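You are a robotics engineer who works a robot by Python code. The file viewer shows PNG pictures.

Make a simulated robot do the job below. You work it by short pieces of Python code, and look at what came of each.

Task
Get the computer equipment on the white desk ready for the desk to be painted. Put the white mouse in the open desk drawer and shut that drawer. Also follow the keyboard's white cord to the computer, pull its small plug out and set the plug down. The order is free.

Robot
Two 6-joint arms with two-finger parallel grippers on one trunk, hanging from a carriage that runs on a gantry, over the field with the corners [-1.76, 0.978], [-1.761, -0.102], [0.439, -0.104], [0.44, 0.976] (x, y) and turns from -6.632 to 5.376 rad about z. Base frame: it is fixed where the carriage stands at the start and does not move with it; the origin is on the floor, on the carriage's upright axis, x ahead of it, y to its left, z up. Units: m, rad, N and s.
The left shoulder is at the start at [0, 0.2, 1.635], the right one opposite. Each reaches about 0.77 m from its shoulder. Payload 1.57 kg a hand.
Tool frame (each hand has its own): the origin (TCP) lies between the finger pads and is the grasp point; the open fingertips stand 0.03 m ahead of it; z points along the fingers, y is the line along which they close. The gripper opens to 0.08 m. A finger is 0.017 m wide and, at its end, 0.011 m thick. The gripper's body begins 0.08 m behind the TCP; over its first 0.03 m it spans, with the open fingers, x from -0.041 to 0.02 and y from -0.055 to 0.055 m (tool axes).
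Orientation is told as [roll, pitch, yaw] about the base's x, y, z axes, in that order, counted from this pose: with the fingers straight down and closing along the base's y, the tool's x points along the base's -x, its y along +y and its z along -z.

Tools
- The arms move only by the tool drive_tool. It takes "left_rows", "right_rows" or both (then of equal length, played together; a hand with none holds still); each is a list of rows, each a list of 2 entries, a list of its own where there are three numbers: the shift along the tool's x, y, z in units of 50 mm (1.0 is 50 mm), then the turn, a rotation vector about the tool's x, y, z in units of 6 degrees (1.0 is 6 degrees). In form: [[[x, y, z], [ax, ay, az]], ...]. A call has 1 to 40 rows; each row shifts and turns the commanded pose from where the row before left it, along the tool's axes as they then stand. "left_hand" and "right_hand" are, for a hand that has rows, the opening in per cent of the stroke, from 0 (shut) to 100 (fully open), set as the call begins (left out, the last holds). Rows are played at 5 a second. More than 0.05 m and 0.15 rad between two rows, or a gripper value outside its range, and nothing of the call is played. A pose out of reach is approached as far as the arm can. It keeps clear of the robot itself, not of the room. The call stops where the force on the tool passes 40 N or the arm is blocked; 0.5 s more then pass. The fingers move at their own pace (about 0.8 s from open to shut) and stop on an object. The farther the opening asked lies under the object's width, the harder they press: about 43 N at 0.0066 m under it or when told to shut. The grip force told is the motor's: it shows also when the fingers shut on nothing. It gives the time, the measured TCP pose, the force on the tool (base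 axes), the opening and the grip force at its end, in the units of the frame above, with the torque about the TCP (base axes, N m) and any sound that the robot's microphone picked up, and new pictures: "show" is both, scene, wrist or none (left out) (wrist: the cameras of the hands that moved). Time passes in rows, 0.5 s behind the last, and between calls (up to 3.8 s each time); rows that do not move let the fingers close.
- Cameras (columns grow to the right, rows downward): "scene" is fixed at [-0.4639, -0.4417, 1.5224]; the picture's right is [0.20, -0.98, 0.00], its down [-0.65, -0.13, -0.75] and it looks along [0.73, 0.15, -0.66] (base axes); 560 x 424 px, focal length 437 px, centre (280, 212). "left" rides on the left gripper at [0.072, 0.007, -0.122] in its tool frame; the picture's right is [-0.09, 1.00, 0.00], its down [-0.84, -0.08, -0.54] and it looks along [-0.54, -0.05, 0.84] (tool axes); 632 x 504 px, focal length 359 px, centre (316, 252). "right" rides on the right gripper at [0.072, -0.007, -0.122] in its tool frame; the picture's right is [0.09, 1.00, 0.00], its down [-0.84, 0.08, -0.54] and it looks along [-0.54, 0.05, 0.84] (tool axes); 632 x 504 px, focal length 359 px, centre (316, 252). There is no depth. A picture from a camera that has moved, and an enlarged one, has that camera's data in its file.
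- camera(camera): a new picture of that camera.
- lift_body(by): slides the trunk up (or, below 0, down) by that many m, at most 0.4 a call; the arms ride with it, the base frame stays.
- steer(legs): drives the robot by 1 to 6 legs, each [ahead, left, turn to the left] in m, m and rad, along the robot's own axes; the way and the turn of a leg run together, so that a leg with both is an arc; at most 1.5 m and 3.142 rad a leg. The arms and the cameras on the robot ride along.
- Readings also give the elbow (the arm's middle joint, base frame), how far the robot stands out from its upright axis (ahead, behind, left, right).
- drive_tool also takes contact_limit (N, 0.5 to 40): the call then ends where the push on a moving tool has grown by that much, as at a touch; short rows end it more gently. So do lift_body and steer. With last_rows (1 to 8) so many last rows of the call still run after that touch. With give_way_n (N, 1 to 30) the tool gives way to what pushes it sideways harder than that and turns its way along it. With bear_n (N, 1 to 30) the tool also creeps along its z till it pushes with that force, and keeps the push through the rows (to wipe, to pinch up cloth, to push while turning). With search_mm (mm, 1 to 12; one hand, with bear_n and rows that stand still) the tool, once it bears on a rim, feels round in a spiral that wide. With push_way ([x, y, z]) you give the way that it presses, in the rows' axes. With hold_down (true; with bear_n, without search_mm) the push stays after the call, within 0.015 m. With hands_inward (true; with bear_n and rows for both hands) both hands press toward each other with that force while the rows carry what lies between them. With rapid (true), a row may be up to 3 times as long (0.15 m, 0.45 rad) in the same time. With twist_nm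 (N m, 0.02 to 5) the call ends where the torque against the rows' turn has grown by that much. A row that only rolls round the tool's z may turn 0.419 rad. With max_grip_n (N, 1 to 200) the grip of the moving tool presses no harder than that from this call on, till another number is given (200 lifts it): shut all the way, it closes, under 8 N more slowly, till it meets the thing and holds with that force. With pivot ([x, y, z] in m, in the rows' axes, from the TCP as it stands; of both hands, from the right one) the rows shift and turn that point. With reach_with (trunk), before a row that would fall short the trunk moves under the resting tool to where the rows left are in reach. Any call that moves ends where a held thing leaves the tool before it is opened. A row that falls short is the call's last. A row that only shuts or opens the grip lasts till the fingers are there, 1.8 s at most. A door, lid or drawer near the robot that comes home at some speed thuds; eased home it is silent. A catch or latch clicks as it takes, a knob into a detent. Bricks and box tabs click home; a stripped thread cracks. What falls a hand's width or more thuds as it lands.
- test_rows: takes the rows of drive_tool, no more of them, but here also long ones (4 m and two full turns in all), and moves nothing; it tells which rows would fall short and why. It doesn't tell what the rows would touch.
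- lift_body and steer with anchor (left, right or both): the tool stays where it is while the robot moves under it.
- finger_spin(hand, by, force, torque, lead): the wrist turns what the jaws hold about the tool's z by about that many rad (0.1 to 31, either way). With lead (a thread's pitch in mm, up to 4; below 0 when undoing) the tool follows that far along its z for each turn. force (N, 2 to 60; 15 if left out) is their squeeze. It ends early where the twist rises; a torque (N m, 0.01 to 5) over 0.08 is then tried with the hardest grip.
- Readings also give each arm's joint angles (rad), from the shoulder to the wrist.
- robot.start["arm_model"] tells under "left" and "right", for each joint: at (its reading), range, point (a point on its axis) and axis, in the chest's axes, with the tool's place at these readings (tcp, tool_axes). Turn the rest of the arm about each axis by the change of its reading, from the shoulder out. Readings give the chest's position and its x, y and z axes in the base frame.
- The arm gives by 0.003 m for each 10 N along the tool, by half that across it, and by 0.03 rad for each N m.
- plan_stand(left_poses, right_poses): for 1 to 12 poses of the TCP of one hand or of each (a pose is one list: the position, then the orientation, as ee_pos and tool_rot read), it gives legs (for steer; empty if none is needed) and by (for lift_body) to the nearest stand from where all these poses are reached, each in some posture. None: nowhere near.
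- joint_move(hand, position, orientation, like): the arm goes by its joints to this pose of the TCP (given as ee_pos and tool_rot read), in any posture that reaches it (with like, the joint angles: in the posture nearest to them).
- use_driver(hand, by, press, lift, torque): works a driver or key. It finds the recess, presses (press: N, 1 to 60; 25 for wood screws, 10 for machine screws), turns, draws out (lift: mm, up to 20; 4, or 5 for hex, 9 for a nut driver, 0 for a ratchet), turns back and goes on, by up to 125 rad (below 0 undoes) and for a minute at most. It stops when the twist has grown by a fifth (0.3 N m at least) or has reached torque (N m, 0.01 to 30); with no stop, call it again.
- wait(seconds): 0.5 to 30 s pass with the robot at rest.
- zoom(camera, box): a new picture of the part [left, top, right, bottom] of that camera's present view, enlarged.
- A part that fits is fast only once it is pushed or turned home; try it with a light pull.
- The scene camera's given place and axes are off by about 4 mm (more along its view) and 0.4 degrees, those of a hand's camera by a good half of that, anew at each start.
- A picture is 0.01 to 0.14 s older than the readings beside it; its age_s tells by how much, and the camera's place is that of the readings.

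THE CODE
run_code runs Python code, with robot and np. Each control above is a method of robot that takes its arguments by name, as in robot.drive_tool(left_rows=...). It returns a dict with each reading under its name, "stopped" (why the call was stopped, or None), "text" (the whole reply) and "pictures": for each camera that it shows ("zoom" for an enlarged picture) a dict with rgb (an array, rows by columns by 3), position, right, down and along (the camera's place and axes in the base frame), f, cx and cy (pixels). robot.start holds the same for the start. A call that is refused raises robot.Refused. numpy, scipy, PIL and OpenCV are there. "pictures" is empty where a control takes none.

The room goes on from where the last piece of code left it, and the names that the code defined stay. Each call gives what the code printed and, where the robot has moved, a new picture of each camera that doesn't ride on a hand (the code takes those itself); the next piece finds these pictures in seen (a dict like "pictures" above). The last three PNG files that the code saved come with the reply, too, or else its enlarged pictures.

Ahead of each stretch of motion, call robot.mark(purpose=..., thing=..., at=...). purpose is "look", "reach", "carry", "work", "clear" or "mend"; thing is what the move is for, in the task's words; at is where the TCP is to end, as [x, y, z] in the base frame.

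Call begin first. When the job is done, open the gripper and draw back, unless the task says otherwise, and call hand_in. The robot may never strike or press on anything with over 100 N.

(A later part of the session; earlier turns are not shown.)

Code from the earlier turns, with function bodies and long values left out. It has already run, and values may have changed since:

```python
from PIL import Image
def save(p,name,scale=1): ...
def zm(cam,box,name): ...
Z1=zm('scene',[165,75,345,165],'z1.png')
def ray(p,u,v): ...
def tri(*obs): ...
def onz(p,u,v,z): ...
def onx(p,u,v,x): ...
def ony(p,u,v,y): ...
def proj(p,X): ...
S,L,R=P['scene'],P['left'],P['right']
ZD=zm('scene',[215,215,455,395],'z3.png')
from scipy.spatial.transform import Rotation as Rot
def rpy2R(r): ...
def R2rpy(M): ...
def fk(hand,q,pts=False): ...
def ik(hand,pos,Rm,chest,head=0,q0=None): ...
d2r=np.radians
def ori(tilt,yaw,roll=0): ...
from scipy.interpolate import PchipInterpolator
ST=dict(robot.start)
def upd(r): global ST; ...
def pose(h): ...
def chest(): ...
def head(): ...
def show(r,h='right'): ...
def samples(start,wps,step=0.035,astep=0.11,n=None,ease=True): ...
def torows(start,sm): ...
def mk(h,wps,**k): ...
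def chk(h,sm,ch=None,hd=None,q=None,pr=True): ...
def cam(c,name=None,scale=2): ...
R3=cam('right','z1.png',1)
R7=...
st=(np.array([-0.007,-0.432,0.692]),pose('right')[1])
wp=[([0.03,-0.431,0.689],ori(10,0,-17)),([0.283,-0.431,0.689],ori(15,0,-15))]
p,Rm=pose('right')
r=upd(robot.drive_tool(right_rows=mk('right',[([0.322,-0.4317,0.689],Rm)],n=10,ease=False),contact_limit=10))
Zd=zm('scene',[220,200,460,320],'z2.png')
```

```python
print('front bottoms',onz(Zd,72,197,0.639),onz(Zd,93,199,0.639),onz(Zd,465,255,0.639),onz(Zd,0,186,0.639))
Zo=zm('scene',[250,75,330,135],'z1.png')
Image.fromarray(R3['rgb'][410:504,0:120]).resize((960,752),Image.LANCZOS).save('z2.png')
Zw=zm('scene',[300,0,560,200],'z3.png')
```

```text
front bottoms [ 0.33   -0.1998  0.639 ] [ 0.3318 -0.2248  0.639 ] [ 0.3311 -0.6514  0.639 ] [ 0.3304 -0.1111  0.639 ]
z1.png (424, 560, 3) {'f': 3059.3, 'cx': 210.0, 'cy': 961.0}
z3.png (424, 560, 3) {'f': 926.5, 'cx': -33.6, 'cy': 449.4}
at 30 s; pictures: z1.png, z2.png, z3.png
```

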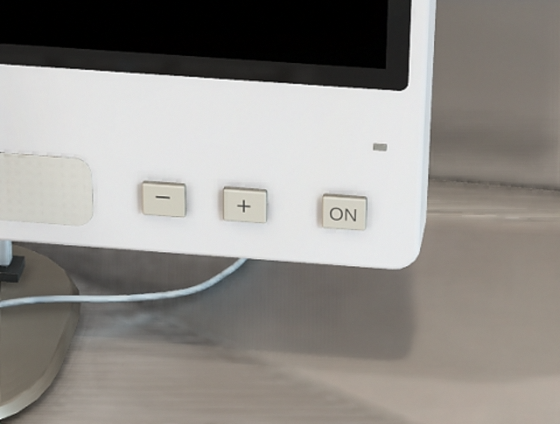

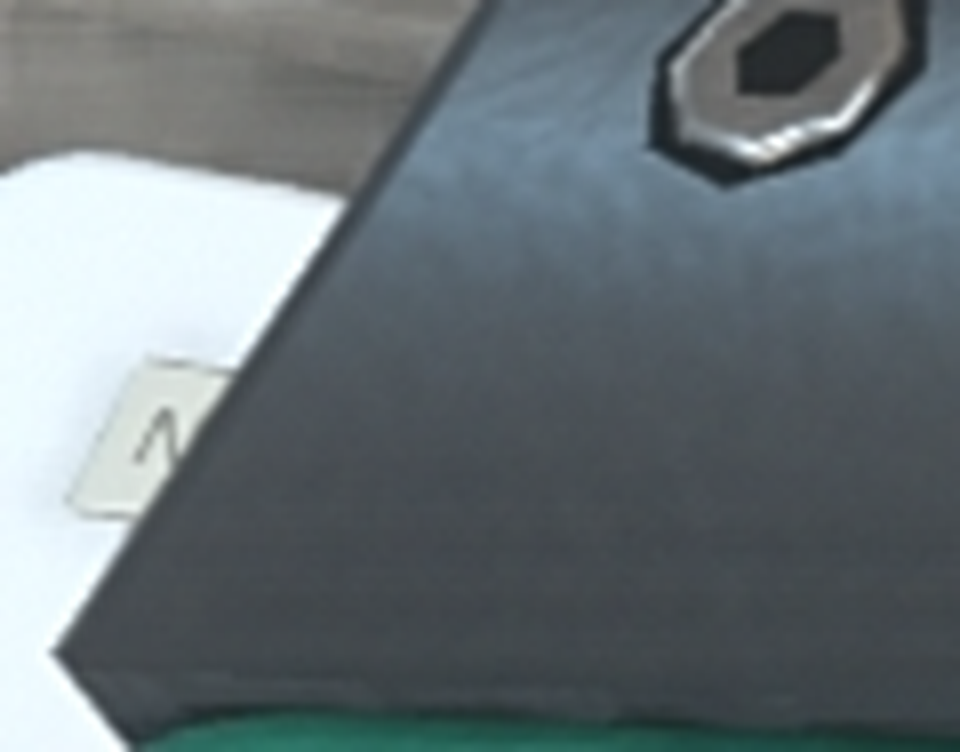

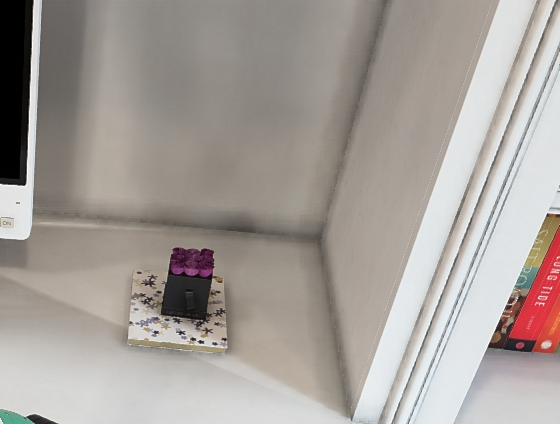

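```python
print('ON corner',tri((Zo,366,231),(R3,148/8,410+358/8)),tri((Zo,367,199),(R3,68/8,410+508/8)))
S2=cam('scene')
for z in (0.85,0.86,0.87): print('bottom edge',z,onz(Zo,400,269,z),onz(Zo,0,240,z),onz(Z1,0,162,z),onz(S,141,100.5,z))
print('wall',onz(Zw,40,219,0.765),onz(Zw,200,230,0.765),onz(Zw,320,239,0.765),onz(Zw,350,420,0.765))
print('book',onz(Zw,127,347,0.765),onz(Zw,226,355,0.765),onz(Zw,224,278,0.78),onz(Zw,134,270,0.78))
b=onz(Zw,161,315,0.78);print('box',b,onz(Zw,207,320,0.78),'top',onx(Zw,168,274,b[0]),onx(Zw,211,278,b[0]),onx(Zw,172,248,b[0]+0.06))
```

```text
ON corner (array([ 0.7665, -0.2606,  0.8609]), [0.0043, 0.0043]) (array([ 0.7679, -0.2605,  0.8758]), [0.0041, 0.0041])
bottom edge 0.85 [ 0.7548 -0.2825  0.85  ] [ 0.7454 -0.1011  0.85  ] [0.7238 0.176  0.85  ] [0.7305 0.262  0.85  ]
bottom edge 0.86 [ 0.7367 -0.2849  0.86  ] [ 0.7274 -0.1061  0.86  ] [0.7061 0.1668 0.86  ] [0.7128 0.2515 0.86  ]
bottom edge 0.87 [ 0.7185 -0.2872  0.87  ] [ 0.7094 -0.1112  0.87  ] [0.6885 0.1576 0.87  ] [0.695  0.2411 0.87  ]
wall [ 0.9861 -0.2784  0.765 ] [ 1.0007 -0.5482  0.765 ] [ 1.0088 -0.7439  0.765 ] [ 0.5284 -0.7426  0.765 ]
book [ 0.6342 -0.4514  0.765 ] [ 0.6421 -0.5882  0.765 ] [ 0.8249 -0.5839  0.78  ] [ 0.8216 -0.4474  0.78  ]
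box [ 0.7025 -0.4939  0.78  ] [ 0.7025 -0.5592  0.78  ] top [ 0.7025 -0.4942  0.8479] [ 0.7025 -0.5531  0.8485] [ 0.7625 -0.4965  0.856 ]
at 30 s; pictures: none, as the robot has not moved
```

```python
def wfk(h,q,ch=None,hd=None):
    ch=chest() if ch is None else np.array(ch);hd=head() if hd is None else hd
    C=Rot.from_euler('z',hd).as_matrix();p,Rm,J=fk(h,q,True)
    return ch+C@p,C@Rm,[ch+C@j for j in J]
def handpts(p,Rm,w=0.03):
    pts=[]
    for s in(-1,1):
        for z in (0.024,0,-0.03,-0.06): pts.append(('finger',[0,s*(w/2+0.006),z],0.010))
        for x in(-0.036,0.015):
            for z in(-0.085,-0.11): pts.append(('body',[x,s*0.052,z],0.006))
    for x in(-0.036,0.015): pts.append(('body',[x,0,-0.085],0.006))
    pts+=[('cam',[0.072,0,-0.122],0.025),('w',[0,0,-0.14],0.05),('w',[0,0,-0.18],0.048),('w',[0,0,-0.225],0.058)]
    return [(n,p+Rm@np.array(a),r) for n,a,r in pts]
def armpts(h,q,ch=None,hd=None,w=0.03):
    p,Rm,J=wfk(h,q,ch,hd);o=handpts(p,Rm,w)
    for t in np.linspace(0,1,5): o.append(('upper',J[1]*(1-t)+J[3]*t,0.075-0.015*t));o.append(('fore',J[3]*(1-t)+J[5]*t,0.055))
    return o
BOX={'desk':([0.34,-0.78,0.63],[1.0,0.88,0.768]),'handles':([0.312,-0.48,0.67],[0.34,0.5,0.695]),'kb':([0.485,-0.22,0.76],[0.63,0.235,0.79]),
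'mon':([0.735,-0.298,0.84],[0.80,0.29,1.3]),'flower':([0.70,-0.56,0.76],[0.775,-0.49,0.87]),'wall':([0.99,-1,0],[1.1,1,2.5]),'rwall':([0.525,-1.5,0],[1.1,-0.742,2.5]),'lwall':([0.525,0.83,0],[1.1,1.5,2.5])}
def clear(pts):
    res={}
    for k,(lo,hi) in BOX.items():
        res[k]=min((float(np.linalg.norm(np.maximum(np.maximum(np.array(lo)-x,x-np.array(hi)),0))-r),n) for n,x,r in pts)
    return res
def worst(pts):
    c=clear(pts);k=min(c,key=lambda k:c[k][0]);return k,round(c[k][0],3),c[k][1]
def ease(n,a=0.2):
    t=np.arange(1,n+1)/n;vm=1/(1-a)
    return np.clip(np.where(t<a,vm*t*t/(2*a),np.where(t>1-a,1-vm*(1-t)**2/(2*a),vm*(t-a/2))),0,1)
def jpath(h,qs,ss,n):
    return PchipInterpolator([0]+ss,np.array([ST[h+'_joint angles']]+qs))(ease(n))
def jrows(h,Q):
    st=pose(h);p0,Ra,_=wfk(h,ST[h+'_joint angles']);dp=st[0]-p0
    rows=torows(st,[(wfk(h,q)[0]+dp,wfk(h,q)[1]) for q in Q])
    print(h,'max step',max(np.linalg.norm(r[0]) for r in rows)*0.05,max(np.linalg.norm(r[1]) for r in rows)*d2r(6))
    return rows
n=24
QR=jpath('right',[[0.70,-0.05,0,0.95,-0.1,-0.70,-0.45],[0.66,-0.45,0,1.75,-0.05,-0.65,-0.3],[0.55,0.0,0,2.2,0,-0.4,0]],[0.2,0.5,1],n)
QL=jpath('left',[[-0.55,0.05,0,0.9,0,-0.80,0.55],[-0.25,-0.50,0,1.72,0,-0.68,0.3],[0.45,0.0,0,2.2,0,-0.45,0]],[0.2,0.5,1],n)
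for a,b in zip(QR,QL): print(wfk('right',a)[0].round(3),worst(armpts('right',a)),wfk('left',b)[0].round(3),worst(armpts('left',b,w=0.08)))
rr,lr=jrows('right',QR),jrows('left',QL)
print(robot.test_rows(right_rows=rr,left_rows=lr)['text'])
```

```text
[ 0.297 -0.428  0.684] ('handles', 0.001, 'finger') [ 0.273 -0.005  0.693] ('desk', 0.027, 'body')
[ 0.281 -0.421  0.676] ('handles', 0.02, 'finger') [0.267 0.001 0.686] ('desk', 0.032, 'body')
[ 0.254 -0.41   0.664] ('handles', 0.046, 'finger') [0.258 0.012 0.675] ('desk', 0.042, 'body')
[ 0.222 -0.394  0.652] ('handles', 0.064, 'body') [0.246 0.027 0.664] ('desk', 0.056, 'body')
[ 0.189 -0.375  0.644] ('handles', 0.087, 'body') [0.231 0.045 0.655] ('handles', 0.062, 'body')
[ 0.167 -0.359  0.643] ('handles', 0.107, 'body') [0.219 0.063 0.652] ('handles', 0.073, 'body')
[ 0.159 -0.351  0.65 ] ('handles', 0.118, 'body') [0.208 0.08  0.656] ('handles', 0.088, 'body')
[ 0.156 -0.345  0.665] ('handles', 0.129, 'body') [0.195 0.099 0.665] ('handles', 0.105, 'finger')
[ 0.159 -0.344  0.688] ('handles', 0.132, 'finger') [0.182 0.117 0.68 ] ('handles', 0.114, 'finger')
[ 0.166 -0.345  0.717] ('handles', 0.121, 'finger') [0.176 0.131 0.701] ('handles', 0.117, 'finger')
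[ 0.178 -0.351  0.749] ('handles', 0.11, 'finger') [0.182 0.141 0.726] ('handles', 0.11, 'finger')
[ 0.195 -0.36   0.779] ('handles', 0.105, 'finger') [0.203 0.148 0.753] ('handles', 0.092, 'finger')
[ 0.215 -0.371  0.808] ('desk', 0.095, 'finger') [0.232 0.155 0.782] ('handles', 0.08, 'finger')
[ 0.236 -0.382  0.84 ] ('desk', 0.086, 'finger') [0.261 0.167 0.814] ('desk', 0.058, 'finger')
[ 0.257 -0.393  0.875] ('desk', 0.096, 'finger') [0.29  0.183 0.849] ('desk', 0.059, 'finger')
[ 0.279 -0.403  0.914] ('desk', 0.125, 'finger') [0.317 0.203 0.887] ('desk', 0.09, 'finger')
[ 0.301 -0.413  0.956] ('desk', 0.166, 'finger') [0.344 0.228 0.929] ('desk', 0.135, 'finger')
[ 0.323 -0.421  1.002] ('desk', 0.214, 'finger') [0.368 0.258 0.975] ('desk', 0.185, 'finger')
[ 0.345 -0.429  1.051] ('desk', 0.23, 'cam') [0.389 0.293 1.026] ('desk', 0.205, 'cam')
[ 0.364 -0.435  1.101] ('desk', 0.251, 'cam') [0.405 0.329 1.079] ('desk', 0.231, 'cam')
[ 0.378 -0.438  1.143] ('desk', 0.274, 'cam') [0.413 0.36  1.124] ('desk', 0.259, 'cam')
[ 0.387 -0.44   1.174] ('rwall', 0.29, 'finger') [0.417 0.383 1.159] ('mon', 0.274, 'finger')
[ 0.393 -0.441  1.193] ('rwall', 0.287, 'finger') [0.418 0.397 1.181] ('mon', 0.276, 'finger')
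[ 0.394 -0.441  1.2  ] ('rwall', 0.287, 'finger') [0.418 0.402 1.189] ('mon', 0.277, 'finger')
right max step 0.054453736781962525 0.13713479875376347
left max step 0.06598244764516814 0.1551994483185986
every row is in reach
at 30 s; pictures: scene
```

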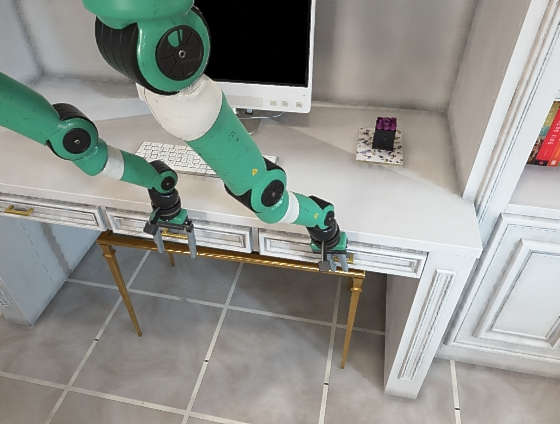

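```python
n=27
QR=jpath('right',[[0.68,0.02,0,0.98,-0.1,-0.70,-0.45],[0.64,-0.38,0,1.75,-0.05,-0.65,-0.3],[0.55,0.0,0,2.2,0,-0.4,0]],[0.14,0.37,1],n)
QL=jpath('left',[[-0.55,0.05,0,0.9,0,-0.80,0.55],[-0.25,-0.50,0,1.70,0,-0.68,0.3],[0.45,0.0,0,2.2,0,-0.45,0]],[0.14,0.37,1],n)
print([worst(armpts('right',a))[1] for a in QR]);print([worst(armpts('left',a,w=.08))[1] for a in QL])
rr,lr=jrows('right',QR),jrows('left',QL)
t=robot.test_rows(right_rows=rr,left_rows=lr)['text'];print(t)
if 'every row' in t:
    robot.mark(purpose='clear',thing='desk drawer',at=wfk('right',QR[-1])[0].tolist())
    r=upd(robot.drive_tool(right_rows=rr,left_rows=lr,right_hand=50));show(r);show(r,'left')
    R10=cam('right');L10=cam('left')
    def saveR(p,name,scale=2,rot=180):
        im=Image.fromarray(np.asarray(p['rgb']).astype(np.uint8));im=im.resize((int(im.width*scale),int(im.height*scale)),Image.LANCZOS).rotate(rot,expand=True);im.save(name)
    saveR(R10,'z1.png');saveR(L10,'z2.png')
```

```text
[-0.001, 0.012, 0.032, 0.055, 0.071, 0.085, 0.083, 0.08, 0.077, 0.084, 0.076, 0.07, 0.076, 0.091, 0.113, 0.138, 0.166, 0.195, 0.216, 0.225, 0.238, 0.254, 0.271, 0.287, 0.289, 0.287, 0.287]
[0.027, 0.032, 0.044, 0.058, 0.065, 0.081, 0.101, 0.11, 0.115, 0.109, 0.091, 0.08, 0.064, 0.055, 0.064, 0.086, 0.115, 0.147, 0.181, 0.198, 0.212, 0.232, 0.253, 0.273, 0.277, 0.277, 0.277]
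right max step 0.03625260175161919 0.10405822780587375
left max step 0.04777775180334883 0.11017829861222223
every row is in reach
stopped None t 36.2
  right_ee_pos [0.3933, -0.4392, 1.2024]
  right_tool_rot [-3.137, -1.341, 2.589]
  right_wrist_force [0.9, -0.2, 0.2]
  right_torque [0.01, -0.01, 0.0]
  right_grip_width 0.0397
  right_grasp_force 0.0
  right_joint angles [0.548, -0.002, 0.0, 2.21, -0.002, -0.405, 0.0]
  chest position [0.0006, -0.0, 1.3405]
  robot x, y, heading [-0.0001, 0.0034, 0.003]
  * left joints allow a turn about the tool's z of [2.967, -2.967]
  * right joints allow a turn about the tool's z of [2.967, -2.967]
stopped None t 36.2
  left_ee_pos [0.4191, 0.4007, 1.1886]
  left_tool_rot [3.139, -1.391, -2.692]
  left_wrist_force [0.6, 0.0, 0.4]
  left_torque [0.0, 0.01, -0.01]
  left_grip_width 0.0801
  left_grasp_force 0.0
  left_joint angles [0.452, 0.002, 0.0, 2.196, 0.01, -0.449, -0.01]
  chest position [0.0006, -0.0, 1.3405]
  robot x, y, heading [-0.0001, 0.0034, 0.003]
  * left joints allow a turn about the tool's z of [2.967, -2.967]
  * right joints allow a turn about the tool's z of [2.967, -2.967]
at 36 s; pictures: scene, z1.png, z2.png
```

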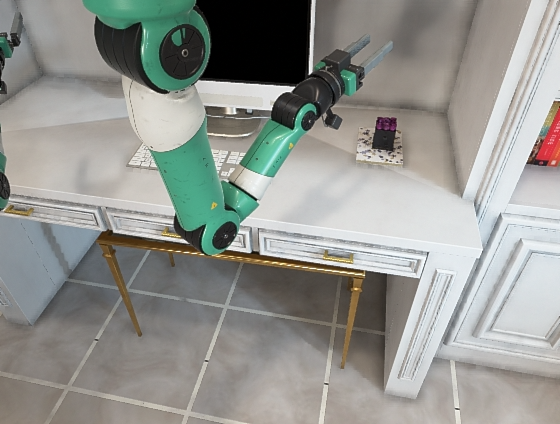

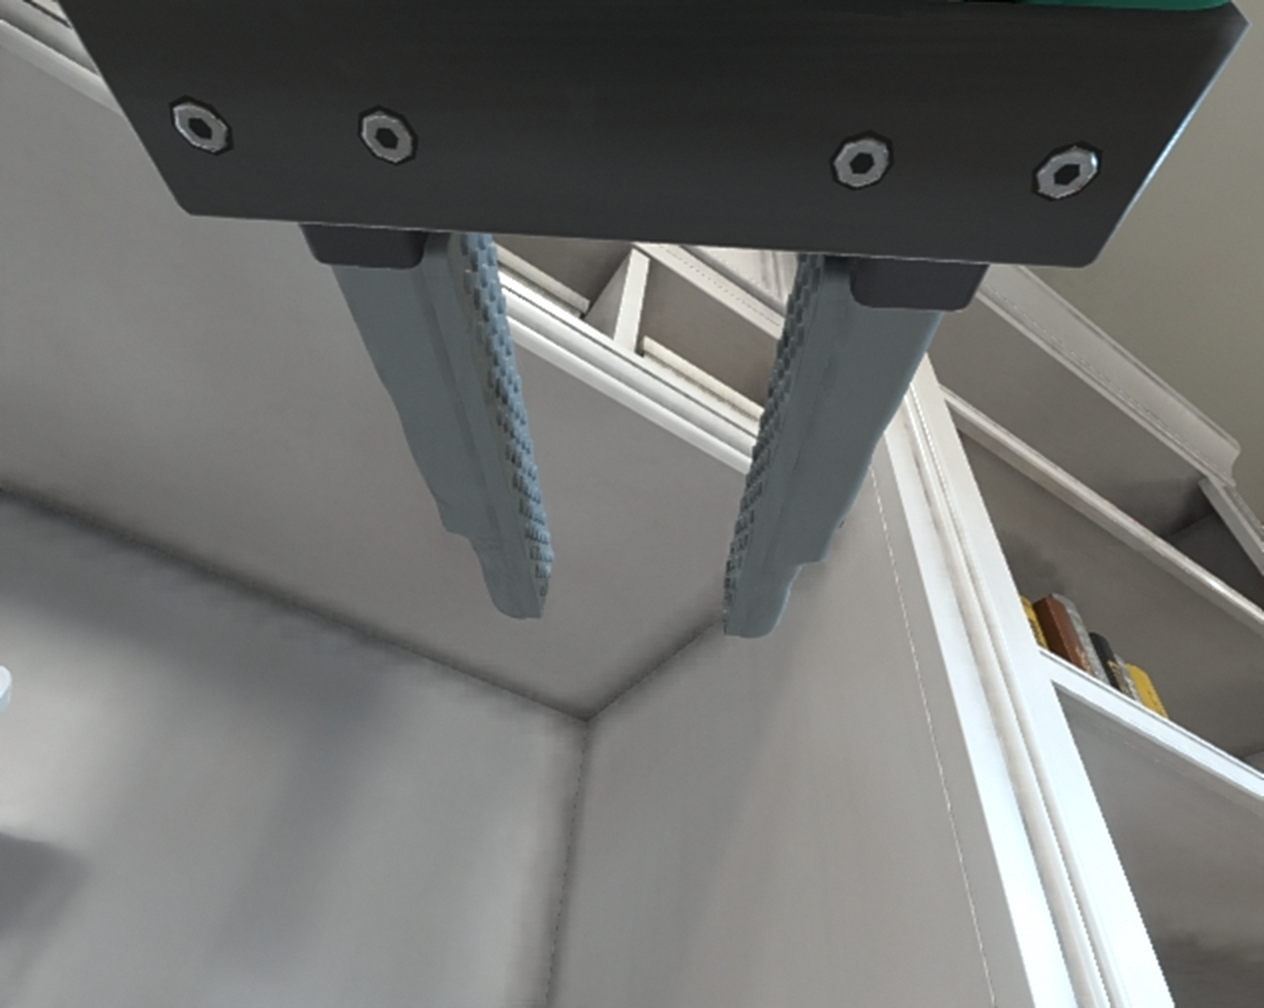

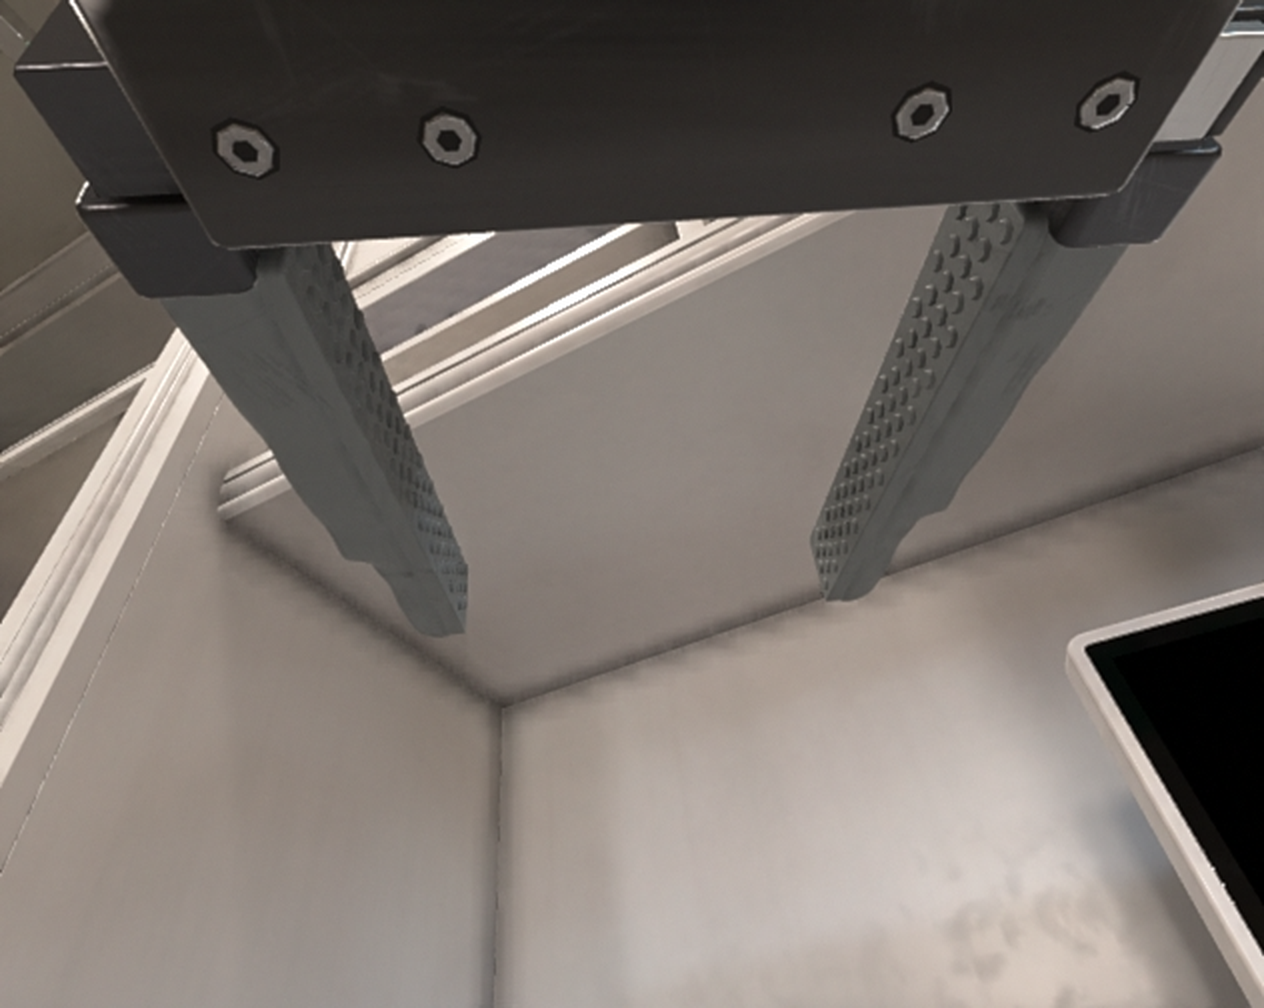

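```python
def f180(u,v,s=2): return 632-u/s,504-v/s
print('R corner',ony(R10,*f180(589,720),-0.744),onx(R10,*f180(589,720),1.0))
print('L corner',ony(L10,*f180(503,707),0.835),onx(L10,*f180(503,707),1.0))
for z in (1.5,1.55):
    print(z,'front edge',onz(L10,*f180(222,519),z),onz(L10,*f180(850,213),z),onz(R10,*f180(750,478),z),onz(R10,*f180(0,48),z))
print('mon top L',onx(L10,*f180(1072,640),0.73),ony(L10,*f180(1072,640),0.27),'R',onx(R10,*f180(10,672),0.77),ony(R10,*f180(10,672),-0.295))
print(r['text'])
```

```text
R corner [ 1.0218 -0.744   1.5446] [ 1.     -0.7333  1.5312]
L corner [1.0009 0.835  1.5325] [1.     0.8344 1.532 ]
1.5 front edge [0.5671 0.8035 1.5   ] [0.5674 0.2971 1.5   ] [ 0.5683 -0.6235  1.5   ] [ 0.5691 -0.1348  1.5   ]
1.55 front edge [0.5978 0.8584 1.55  ] [0.5981 0.2892 1.55  ] [ 0.6019 -0.6526  1.55  ] [ 0.6029 -0.1024  1.55  ]
mon top L [0.73   0.2807 1.2834] [0.7848 0.27   1.3084] R [ 0.77   -0.2752  1.2874] [ 0.6905 -0.295   1.2561]
time_s: 36.2
left_ee_pos: [0.4191, 0.4007, 1.1886]
left_tool_rot: [3.139, -1.391, -2.692]
left_wrist_force: [0.6, 0.0, 0.4]
left_torque: [0.0, 0.01, -0.01]
left_grip_width: 0.0801
left_grasp_force: 0.0
left_joint angles: [0.452, 0.002, 0.0, 2.196, 0.01, -0.449, -0.01]
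left_elbow: [0.031, 0.214, 1.0381]
right_ee_pos: [0.3933, -0.4392, 1.2024]
right_tool_rot: [-3.137, -1.341, 2.589]
right_wrist_force: [0.9, -0.2, 0.2]
right_torque: [0.01, -0.01, 0.0]
right_grip_width: 0.0397
right_grasp_force: 0.0
right_joint angles: [0.548, -0.002, 0.0, 2.21, -0.002, -0.405, 0.0]
right_elbow: [0.0291, -0.2166, 1.0363]
left joints allow a turn about the tool's z of: [2.967, -2.967]
right joints allow a turn about the tool's z of: [2.967, -2.967]
trunk travel left (down, up): [-0.34, 0.296]
robot x, y, heading: [-0.0001, 0.0034, 0.003]
stands out: [0.469, 0.094, 0.461, 0.482]
chest position: [0.0006, -0.0, 1.3405]
chest axes: [[1.0, 0.0, 0.0], [0.0, 1.0, 0.0], [0.0, 0.0, 1.0]]
at 36 s; pictures: none, as the robot has not moved
```

```python
BOX['cab']=([0.57,-0.75,1.525],[1.0,0.84,2.5])
def side(az,beta,roll=0):
    a,b=d2r(az),d2r(beta)
    z=np.array([np.cos(a)*np.cos(b),np.sin(a)*np.cos(b),-np.sin(b)]);x=np.array([np.sin(a),-np.cos(a),0]);y=np.cross(z,x)
    return np.c_[x,y,z]@Rot.from_euler('z',d2r(roll)).as_matrix()
for q4 in (1.5,-1.5):
    print(q4,wfk('right',[0.5,0.7,0,0.8,q4,1.6,0])[1].round(2))
qs=[0.5,0.7,0,0.8,1.5,1.6,0]
if wfk('right',qs)[1][1,2]<0: qs[4]=-1.5
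for hd in (0,0.3):
  for h in (1.26,1.22,1.18,1.14):
    print('---',hd,h)
    for nm,p,Rm in [('look',[0.85,-0.37,0.96],side(72,12)),('g0',[0.82,-0.21,0.9],side(90,0)),('g1',[0.82,-0.21,0.9],side(100,0)),('g2',[0.82,-0.21,0.9],side(100,20)),('pull',[0.86,-0.21,0.9],side(93,0)),('set',[0.86,-0.2,0.80],side(90,35))]:
        q,e=ik('right',p,Rm,[0.40,-0.1,h],hd,qs);print(nm,q.round(2),round(e,4),worst(armpts('right',q,[0.4,-0.1,h],hd)))
```

```text
1.5 [[ 0.86  0.1  -0.5 ]
 [-0.5   0.03 -0.86]
 [-0.07  0.99  0.07]]
-1.5 [[ 0.89 -0.03  0.46]
 [-0.45  0.1   0.89]
 [-0.07 -0.99  0.07]]
--- 0 1.26
look [ 0.63  0.85  0.    0.53 -1.85  1.83 -0.26] 0.0 ('flower', 0.059, 'body')
g0 [ 0.32  0.78  0.    0.25 -1.75  1.77 -0.57] 0.0184 ('mon', -0.006, 'body')
g1 [ 0.3   0.82  0.    0.25 -1.83  1.84 -0.56] 0.0382 ('mon', -0.01, 'finger')
g2 [ 0.26  0.92  0.    0.25 -2.07  1.78 -0.54] 0.0055 ('mon', -0.006, 'body')
pull [ 0.29  0.83  0.    0.25 -1.76  1.71 -0.52] 0.0447 ('mon', -0.006, 'body')
set [ 0.17  0.84  0.    0.25 -2.2   1.36 -0.49] 0.0209 ('mon', -0.009, 'w')
--- 0 1.22
look [ 0.63  0.78  0.    0.84 -1.78  1.89 -0.02] 0.0 ('flower', 0.059, 'body')
g0 [ 0.31  0.83  0.    0.25 -1.72  1.84 -0.51] 0.002 ('mon', -0.006, 'body')
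g1 [ 0.29  0.87  0.    0.25 -1.8   1.91 -0.5 ] 0.0225 ('mon', -0.006, 'body')
g2 [ 0.25  0.8   0.    0.66 -1.99  1.93 -0.26] 0.0 ('mon', -0.006, 'body')
pull [ 0.29  0.88  0.    0.25 -1.74  1.77 -0.46] 0.0295 ('mon', -0.001, 'body')
set [ 0.18  0.9   0.    0.25 -2.2   1.45 -0.44] 0.0059 ('desk', -0.007, 'finger')
--- 0 1.18
look [ 0.63  0.78  0.    1.01 -1.72  1.92  0.16] 0.0 ('flower', 0.059, 'body')
g0 [ 0.31  0.66  0.    0.79 -1.61  1.88 -0.12] 0.0 ('mon', -0.006, 'body')
g1 [ 0.28  0.93  0.    0.25 -1.76  1.96 -0.43] 0.008 ('mon', -0.006, 'body')
g2 [ 0.25  0.77  0.    0.91 -1.91  2.01 -0.05] 0.0004 ('mon', -0.006, 'body')
pull [ 0.29  0.94  0.    0.25 -1.71  1.83 -0.4 ] 0.0155 ('mon', 0.01, 'body')
set [ 0.18  0.79  0.    0.66 -2.2   1.65 -0.2 ] 0.0 ('desk', -0.009, 'finger')
--- 0 1.14
look [ 0.63  0.81  0.    1.13 -1.66  1.94  0.31] 0.0 ('flower', 0.056, 'fore')
g0 [ 0.31  0.62  0.    1.03 -1.54  1.88  0.09] 0.0 ('mon', -0.006, 'body')
g1 [ 0.28  0.83  0.    0.63 -1.62  2.01 -0.12] 0.0034 ('mon', -0.006, 'body')
g2 [ 0.25  0.75  0.    1.09 -1.82  2.01  0.13] 0.0123 ('mon', -0.006, 'body')
pull [ 0.28  1.01  0.    0.25 -1.68  1.88 -0.33] 0.0028 ('mon', 0.02, 'body')
set [ 0.18  0.75  0.    0.91 -2.18  1.77 -0.03] 0.0 ('desk', -0.009, 'finger')
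--- 0.3 1.26
look [ 1.03  0.59  0.    1.03 -1.78  1.99 -0.03] 0.0 ('flower', 0.059, 'body')
g0 [ 0.68  0.53  0.    0.68 -1.71  1.92 -0.39] 0.0 ('mon', -0.006, 'body')
g1 [ 0.64  0.76  0.    0.25 -1.87  1.97 -0.63] 0.0098 ('mon', -0.006, 'body')
g2 [ 0.61  0.54  0.    1.   -1.97  2.01 -0.21] 0.0015 ('mon', -0.006, 'body')
pull [ 0.64  0.77  0.    0.25 -1.79  1.85 -0.59] 0.0164 ('mon', 0.01, 'body')
set [ 0.53  0.58  0.    0.71 -2.22  1.59 -0.36] 0.0 ('desk', -0.009, 'finger')
--- 0.3 1.22
look [ 1.03  0.58  0.    1.21 -1.7   2.01  0.15] 0.0021 ('flower', 0.059, 'body')
g0 [ 0.68  0.44  0.    1.02 -1.62  1.95 -0.12] 0.0 ('mon', -0.006, 'body')
g1 [ 0.63  0.58  0.    0.75 -1.69  2.01 -0.26] 0.0145 ('mon', -0.006, 'body')
g2 [ 0.6   0.49  0.    1.23 -1.87  2.01 -0.02] 0.0169 ('mon', -0.006, 'body')
pull [ 0.64  0.8   0.    0.32 -1.75  1.92 -0.48] 0.0 ('mon', 0.022, 'body')
set [ 0.53  0.52  0.    1.01 -2.2   1.73 -0.17] 0.0 ('desk', -0.009, 'finger')
--- 0.3 1.18
look [ 1.03  0.6   0.    1.35 -1.62  2.01  0.32] 0.0051 ('flower', 0.052, 'fore')
g0 [ 0.68  0.41  0.    1.23 -1.54  1.95  0.08] 0.0 ('mon', -0.006, 'body')
g1 [ 0.63  0.5   0.    1.09 -1.56  2.01  0.02] 0.0172 ('mon', -0.006, 'body')
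g2 [ 0.6   0.47  0.    1.41 -1.78  2.01  0.17] 0.0264 ('mon', -0.006, 'body')
pull [ 0.64  0.63  0.    0.84 -1.61  1.96 -0.1 ] 0.0 ('mon', 0.022, 'body')
set [ 0.53  0.5   0.    1.21 -2.17  1.84 -0.02] 0.0 ('desk', -0.009, 'finger')
--- 0.3 1.14
look [ 1.03  0.64  0.    1.45 -1.56  2.01  0.48] 0.0057 ('flower', 0.031, 'fore')
g0 [ 0.68  0.41  0.    1.4  -1.48  1.94  0.26] 0.0 ('mon', -0.006, 'body')
g1 [ 0.64  0.49  0.    1.26 -1.47  2.01  0.21] 0.0152 ('mon', -0.006, 'body')
g2 [ 0.61  0.48  0.    1.55 -1.69  2.01  0.34] 0.032 ('mon', -0.006, 'body')
pull [ 0.64  0.61  0.    1.06 -1.53  1.96  0.11] 0.0 ('mon', 0.022, 'body')
set [ 0.53  0.51  0.    1.36 -2.13  1.92  0.12] 0.0 ('desk', -0.009, 'finger')
at 36 s; pictures: none, as the robot has not moved
```

```python
q,e=ik('right',[0.85,-0.37,0.98],side(68,12),[0.40,-0.098,1.22],0.15,qs);print(q,e)
qlook=q
pT,RT,_=wfk('right',qlook);print(pT,R2rpy(RT))
q0=np.array(ST['right_joint angles'])
for t in np.linspace(0,1,8):
    qq=q0+(qlook-q0)*t;print(wfk('right',qq)[0].round(3),worst(armpts('right',qq)))
for t,(x,y,hd) in enumerate([(0.1,-0.045,0),(0.2,-0.09,0),(0.25,-0.097,0.04),(0.3,-0.1,0.075),(0.35,-0.1,0.11),(0.4,-0.098,0.15)]):
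    print(wfk('right',qlook,[x,y,1.34],hd)[0].round(3),worst(armpts('right',qlook,[x,y,1.34],hd)),worst(armpts('left',[1.2,0.45,0,1.95,0,-0.6,0],[x,y,1.34],hd)))
QL=jpath('left',[[1.2,0.45,0,1.95,0,-0.6,0]],[1],13)
lr=jrows('left',QL);t=robot.test_rows(left_rows=lr)['text'];print(t)
if 'every row' in t:
    robot.mark(purpose='clear',thing='computer',at=wfk('left',QL[-1])[0].tolist())
    r=upd(robot.drive_tool(left_rows=lr));show(r,'left')
    robot.mark(purpose='reach',thing="small plug of the keyboard's white cord",at=[0.85,-0.37,0.98])
    try:
        r=upd(robot.joint_move(hand='right',position=pT.tolist(),orientation=R2rpy(RT).tolist(),like=qlook.tolist()));show(r)
    except robot.Refused as ex: print('refused',ex)
```

```text
[ 0.8399  0.6188  0.      1.237  -1.6953  1.9189  0.2308] 1.484670737298717e-10
[ 0.4049 -0.3362  1.1005] [-1.3614  0.      2.6076]
[ 0.394 -0.44   1.202] ('rwall', 0.288, 'finger')
[ 0.389 -0.464  1.255] ('rwall', 0.273, 'finger')
[ 0.392 -0.453  1.295] ('cab', 0.256, 'finger')
[ 0.409 -0.419  1.307] ('cab', 0.236, 'finger')
[ 0.432 -0.379  1.286] ('cab', 0.236, 'finger')
[ 0.448 -0.347  1.234] ('mon', 0.253, 'finger')
[ 0.442 -0.332  1.166] ('mon', 0.264, 'finger')
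[ 0.405 -0.336  1.101] ('rwall', 0.259, 'w')
[ 0.504 -0.381  1.1  ] ('rwall', 0.159, 'w') ('lwall', 0.225, 'finger')
[ 0.604 -0.426  1.1  ] ('rwall', 0.073, 'w') ('lwall', 0.192, 'finger')
[ 0.667 -0.417  1.1  ] ('rwall', 0.073, 'w') ('lwall', 0.183, 'finger')
[ 0.728 -0.405  1.1  ] ('mon', 0.072, 'finger') ('lwall', 0.171, 'finger')
[ 0.789 -0.39   1.1  ] ('mon', 0.056, 'finger') ('lwall', 0.161, 'finger')
[ 0.85 -0.37  1.1 ] ('mon', 0.066, 'finger') ('lwall', 0.149, 'finger')
left max step 0.0417133445184423 0.07254106495504006
every row is in reach
stopped None t 39.3
  left_ee_pos [0.2028, 0.7246, 1.2864]
  left_tool_rot [-3.137, -1.341, -1.946]
  left_wrist_force [-0.1, -0.2, 0.1]
  left_torque [0.02, -0.01, -0.03]
  left_grip_width 0.0801
  left_grasp_force 0.0
  left_joint angles [1.201, 0.45, 0.0, 1.962, 0.0, -0.609, 0.002]
  chest position [0.0006, -0.0, 1.3405]
  robot x, y, heading [-0.0001, 0.0034, 0.003]
  * left joints allow a turn about the tool's z of [2.967, -2.967]
stopped None t 42.5
  right_ee_pos [0.4052, -0.3365, 1.1001]
  right_tool_rot [-1.362, 0.002, 2.611]
  right_wrist_force [-0.6, -0.6, 0.5]
  right_torque [-0.04, 0.01, -0.03]
  right_grip_width 0.0397
  right_grasp_force 0.0
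  right_joint angles [0.838, 0.625, 0.0, 1.225, -1.696, 1.92, 0.225]
  chest position [0.0006, -0.0, 1.3405]
  robot x, y, heading [-0.0001, 0.0034, 0.003]
at 42 s; pictures: scene
```

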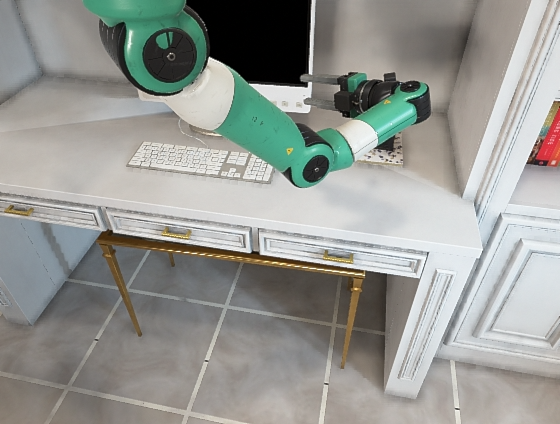

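```python
R11=cam('right');saveR(R11,'z1.png',2,-90);print({k:v for k,v in R11.items() if k!='rgb'}); print(r['stands out'])
```

```text
{'position': array([ 0.4086, -0.4748,  1.1316]), 'right': array([-0.0251, -0.2248, -0.9741]), 'down': array([-0.9981, -0.0489,  0.037 ]), 'along': array([-0.0559,  0.9732, -0.2231]), 'f': 358.7, 'cx': 316.0, 'cy': 252.0, 'age_s': 0.049}
[0.43, 0.094, 0.771, 0.581]
at 42 s; pictures: z1.png
```

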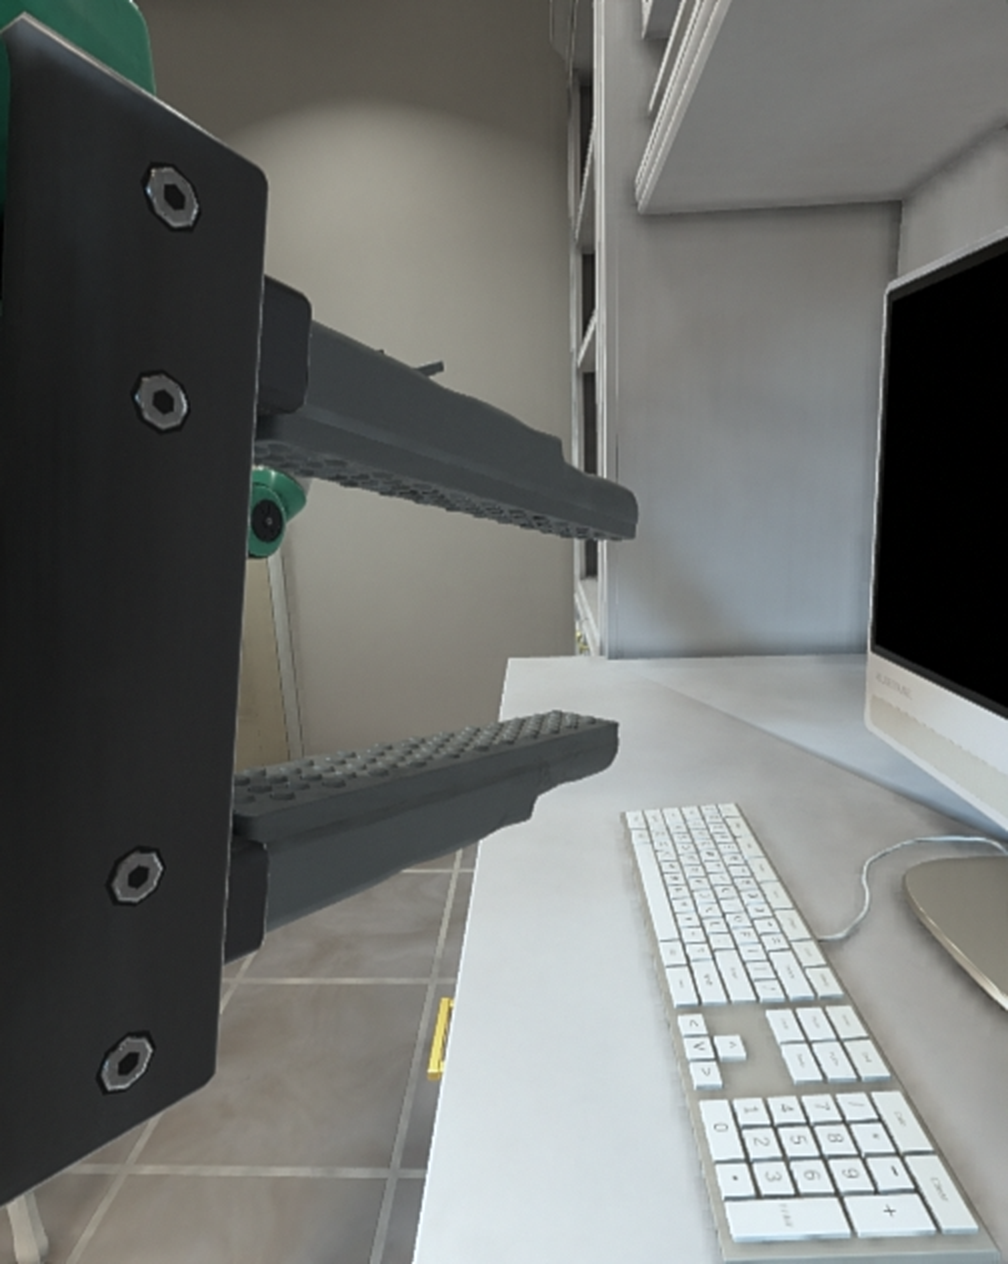

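```python
r=upd(robot.steer(legs=[[0.20,-0.092,0],[0.199,-0.022,0.15]]));show(r);print(r['chest axes'])
R12=cam('right');saveR(R12,'z1.png',2,-90)
```

```text
stopped stopped in leg 2: the robot was blocked (the scanner: something stands in the base's way); the commanded pose is now the measured one t 48.7
  right_ee_pos [0.7214, -0.4049, 1.0999]
  right_tool_rot [-1.361, 0.002, 2.68]
  right_wrist_force [-0.1, -0.5, 0.5]
  right_torque [-0.01, 0.0, 0.02]
  right_grip_width 0.0397
  right_grasp_force 0.1
  right_joint angles [0.838, 0.623, 0.0, 1.227, -1.696, 1.92, 0.225]
  chest position [0.2929, -0.097, 1.341]
  robot x, y, heading [0.2931, -0.1011, 0.069]
  * stops so far 1
  * stopped in leg 2 the robot was blocked (the scanner: something stands in the base's way); the commanded pose is now the measured one
[[0.9976, 0.0692, 0.0], [-0.0692, 0.9976, 0.0], [0.0, 0.0, 1.0]]
at 49 s; pictures: scene, z1.png
```

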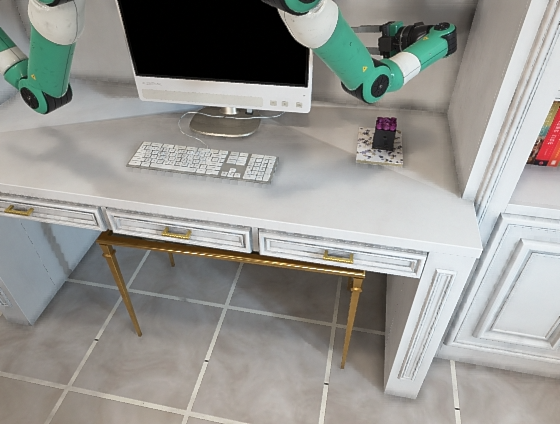

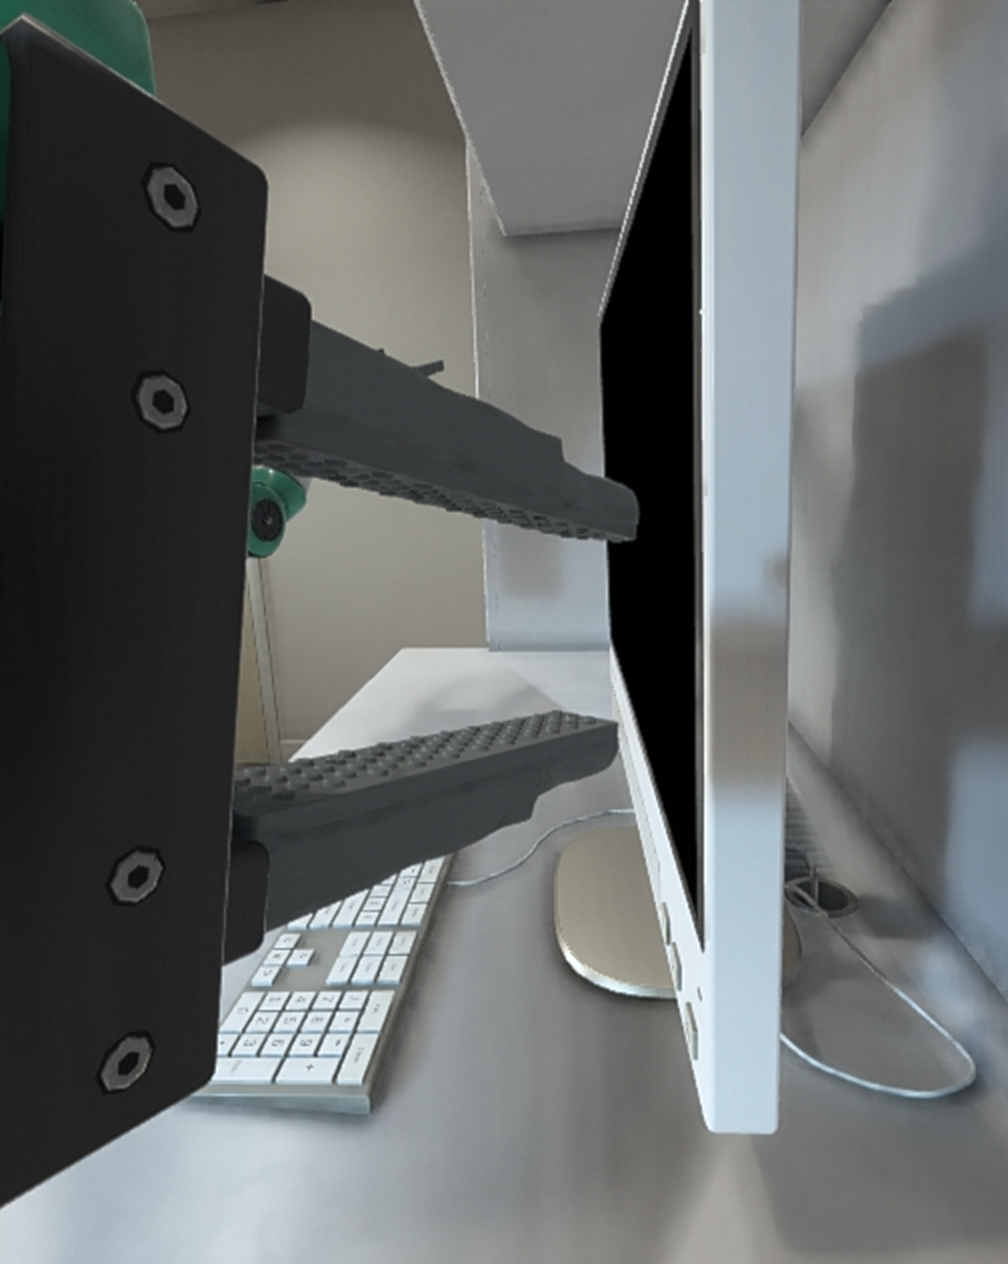

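```python
print(r['text'])
def f90(u,v,s=2): return v/s,504-u/s
def zr(u0,v0,u1,v1,name,s=2):
    a=f90(u1,v0);b=f90(u0,v1)
    p=robot.zoom(camera='right',box=[int(a[0]),int(a[1]),int(b[0]),int(b[1])])['pictures']['zoom'];saveR(p,name,s,-90);return p
Za=zr(720,790,900,1016,'z1.png')
Zb=zm('scene',[205,95,265,140],'z2.png')
Zc=zm('scene',[170,85,300,155],'z3.png')
```

```text
time_s: 48.7
left_ee_pos: [0.4462, 0.6387, 1.2871]
left_tool_rot: [-3.131, -1.339, -1.877]
left_wrist_force: [-0.3, 0.5, -0.2]
left_torque: [0.0, 0.01, 0.02]
left_grip_width: 0.0801
left_grasp_force: 0.1
left_joint angles: [1.201, 0.45, 0.0, 1.962, -0.002, -0.609, 0.003]
left_elbow: [0.3288, 0.2565, 1.0804]
right_ee_pos: [0.7214, -0.4049, 1.0999]
right_tool_rot: [-1.361, 0.002, 2.68]
right_wrist_force: [-0.1, -0.5, 0.5]
right_torque: [-0.01, 0.0, 0.02]
right_grip_width: 0.0397
right_grasp_force: 0.1
right_joint angles: [0.838, 0.623, 0.0, 1.227, -1.696, 1.92, 0.225]
right_elbow: [0.4553, -0.438, 1.1113]
trunk travel left (down, up): [-0.34, 0.296]
robot x, y, heading: [0.2931, -0.1011, 0.069]
stands out: [0.43, 0.094, 0.772, 0.58]
chest position: [0.2929, -0.097, 1.341]
chest axes: [[0.9976, 0.0692, 0.0], [-0.0692, 0.9976, 0.0], [0.0, 0.0, 1.0]]
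stops so far: 1
stopped in leg 2: the robot was blocked (the scanner: something stands in the base's way); the commanded pose is now the measured one
z2.png (424, 560, 3) {'f': 4079.1, 'cx': 700.0, 'cy': 1094.0}
z3.png (424, 560, 3) {'f': 1882.6, 'cx': 473.8, 'cy': 608.3}
at 49 s; pictures: z1.png, z2.png, z3.png
```

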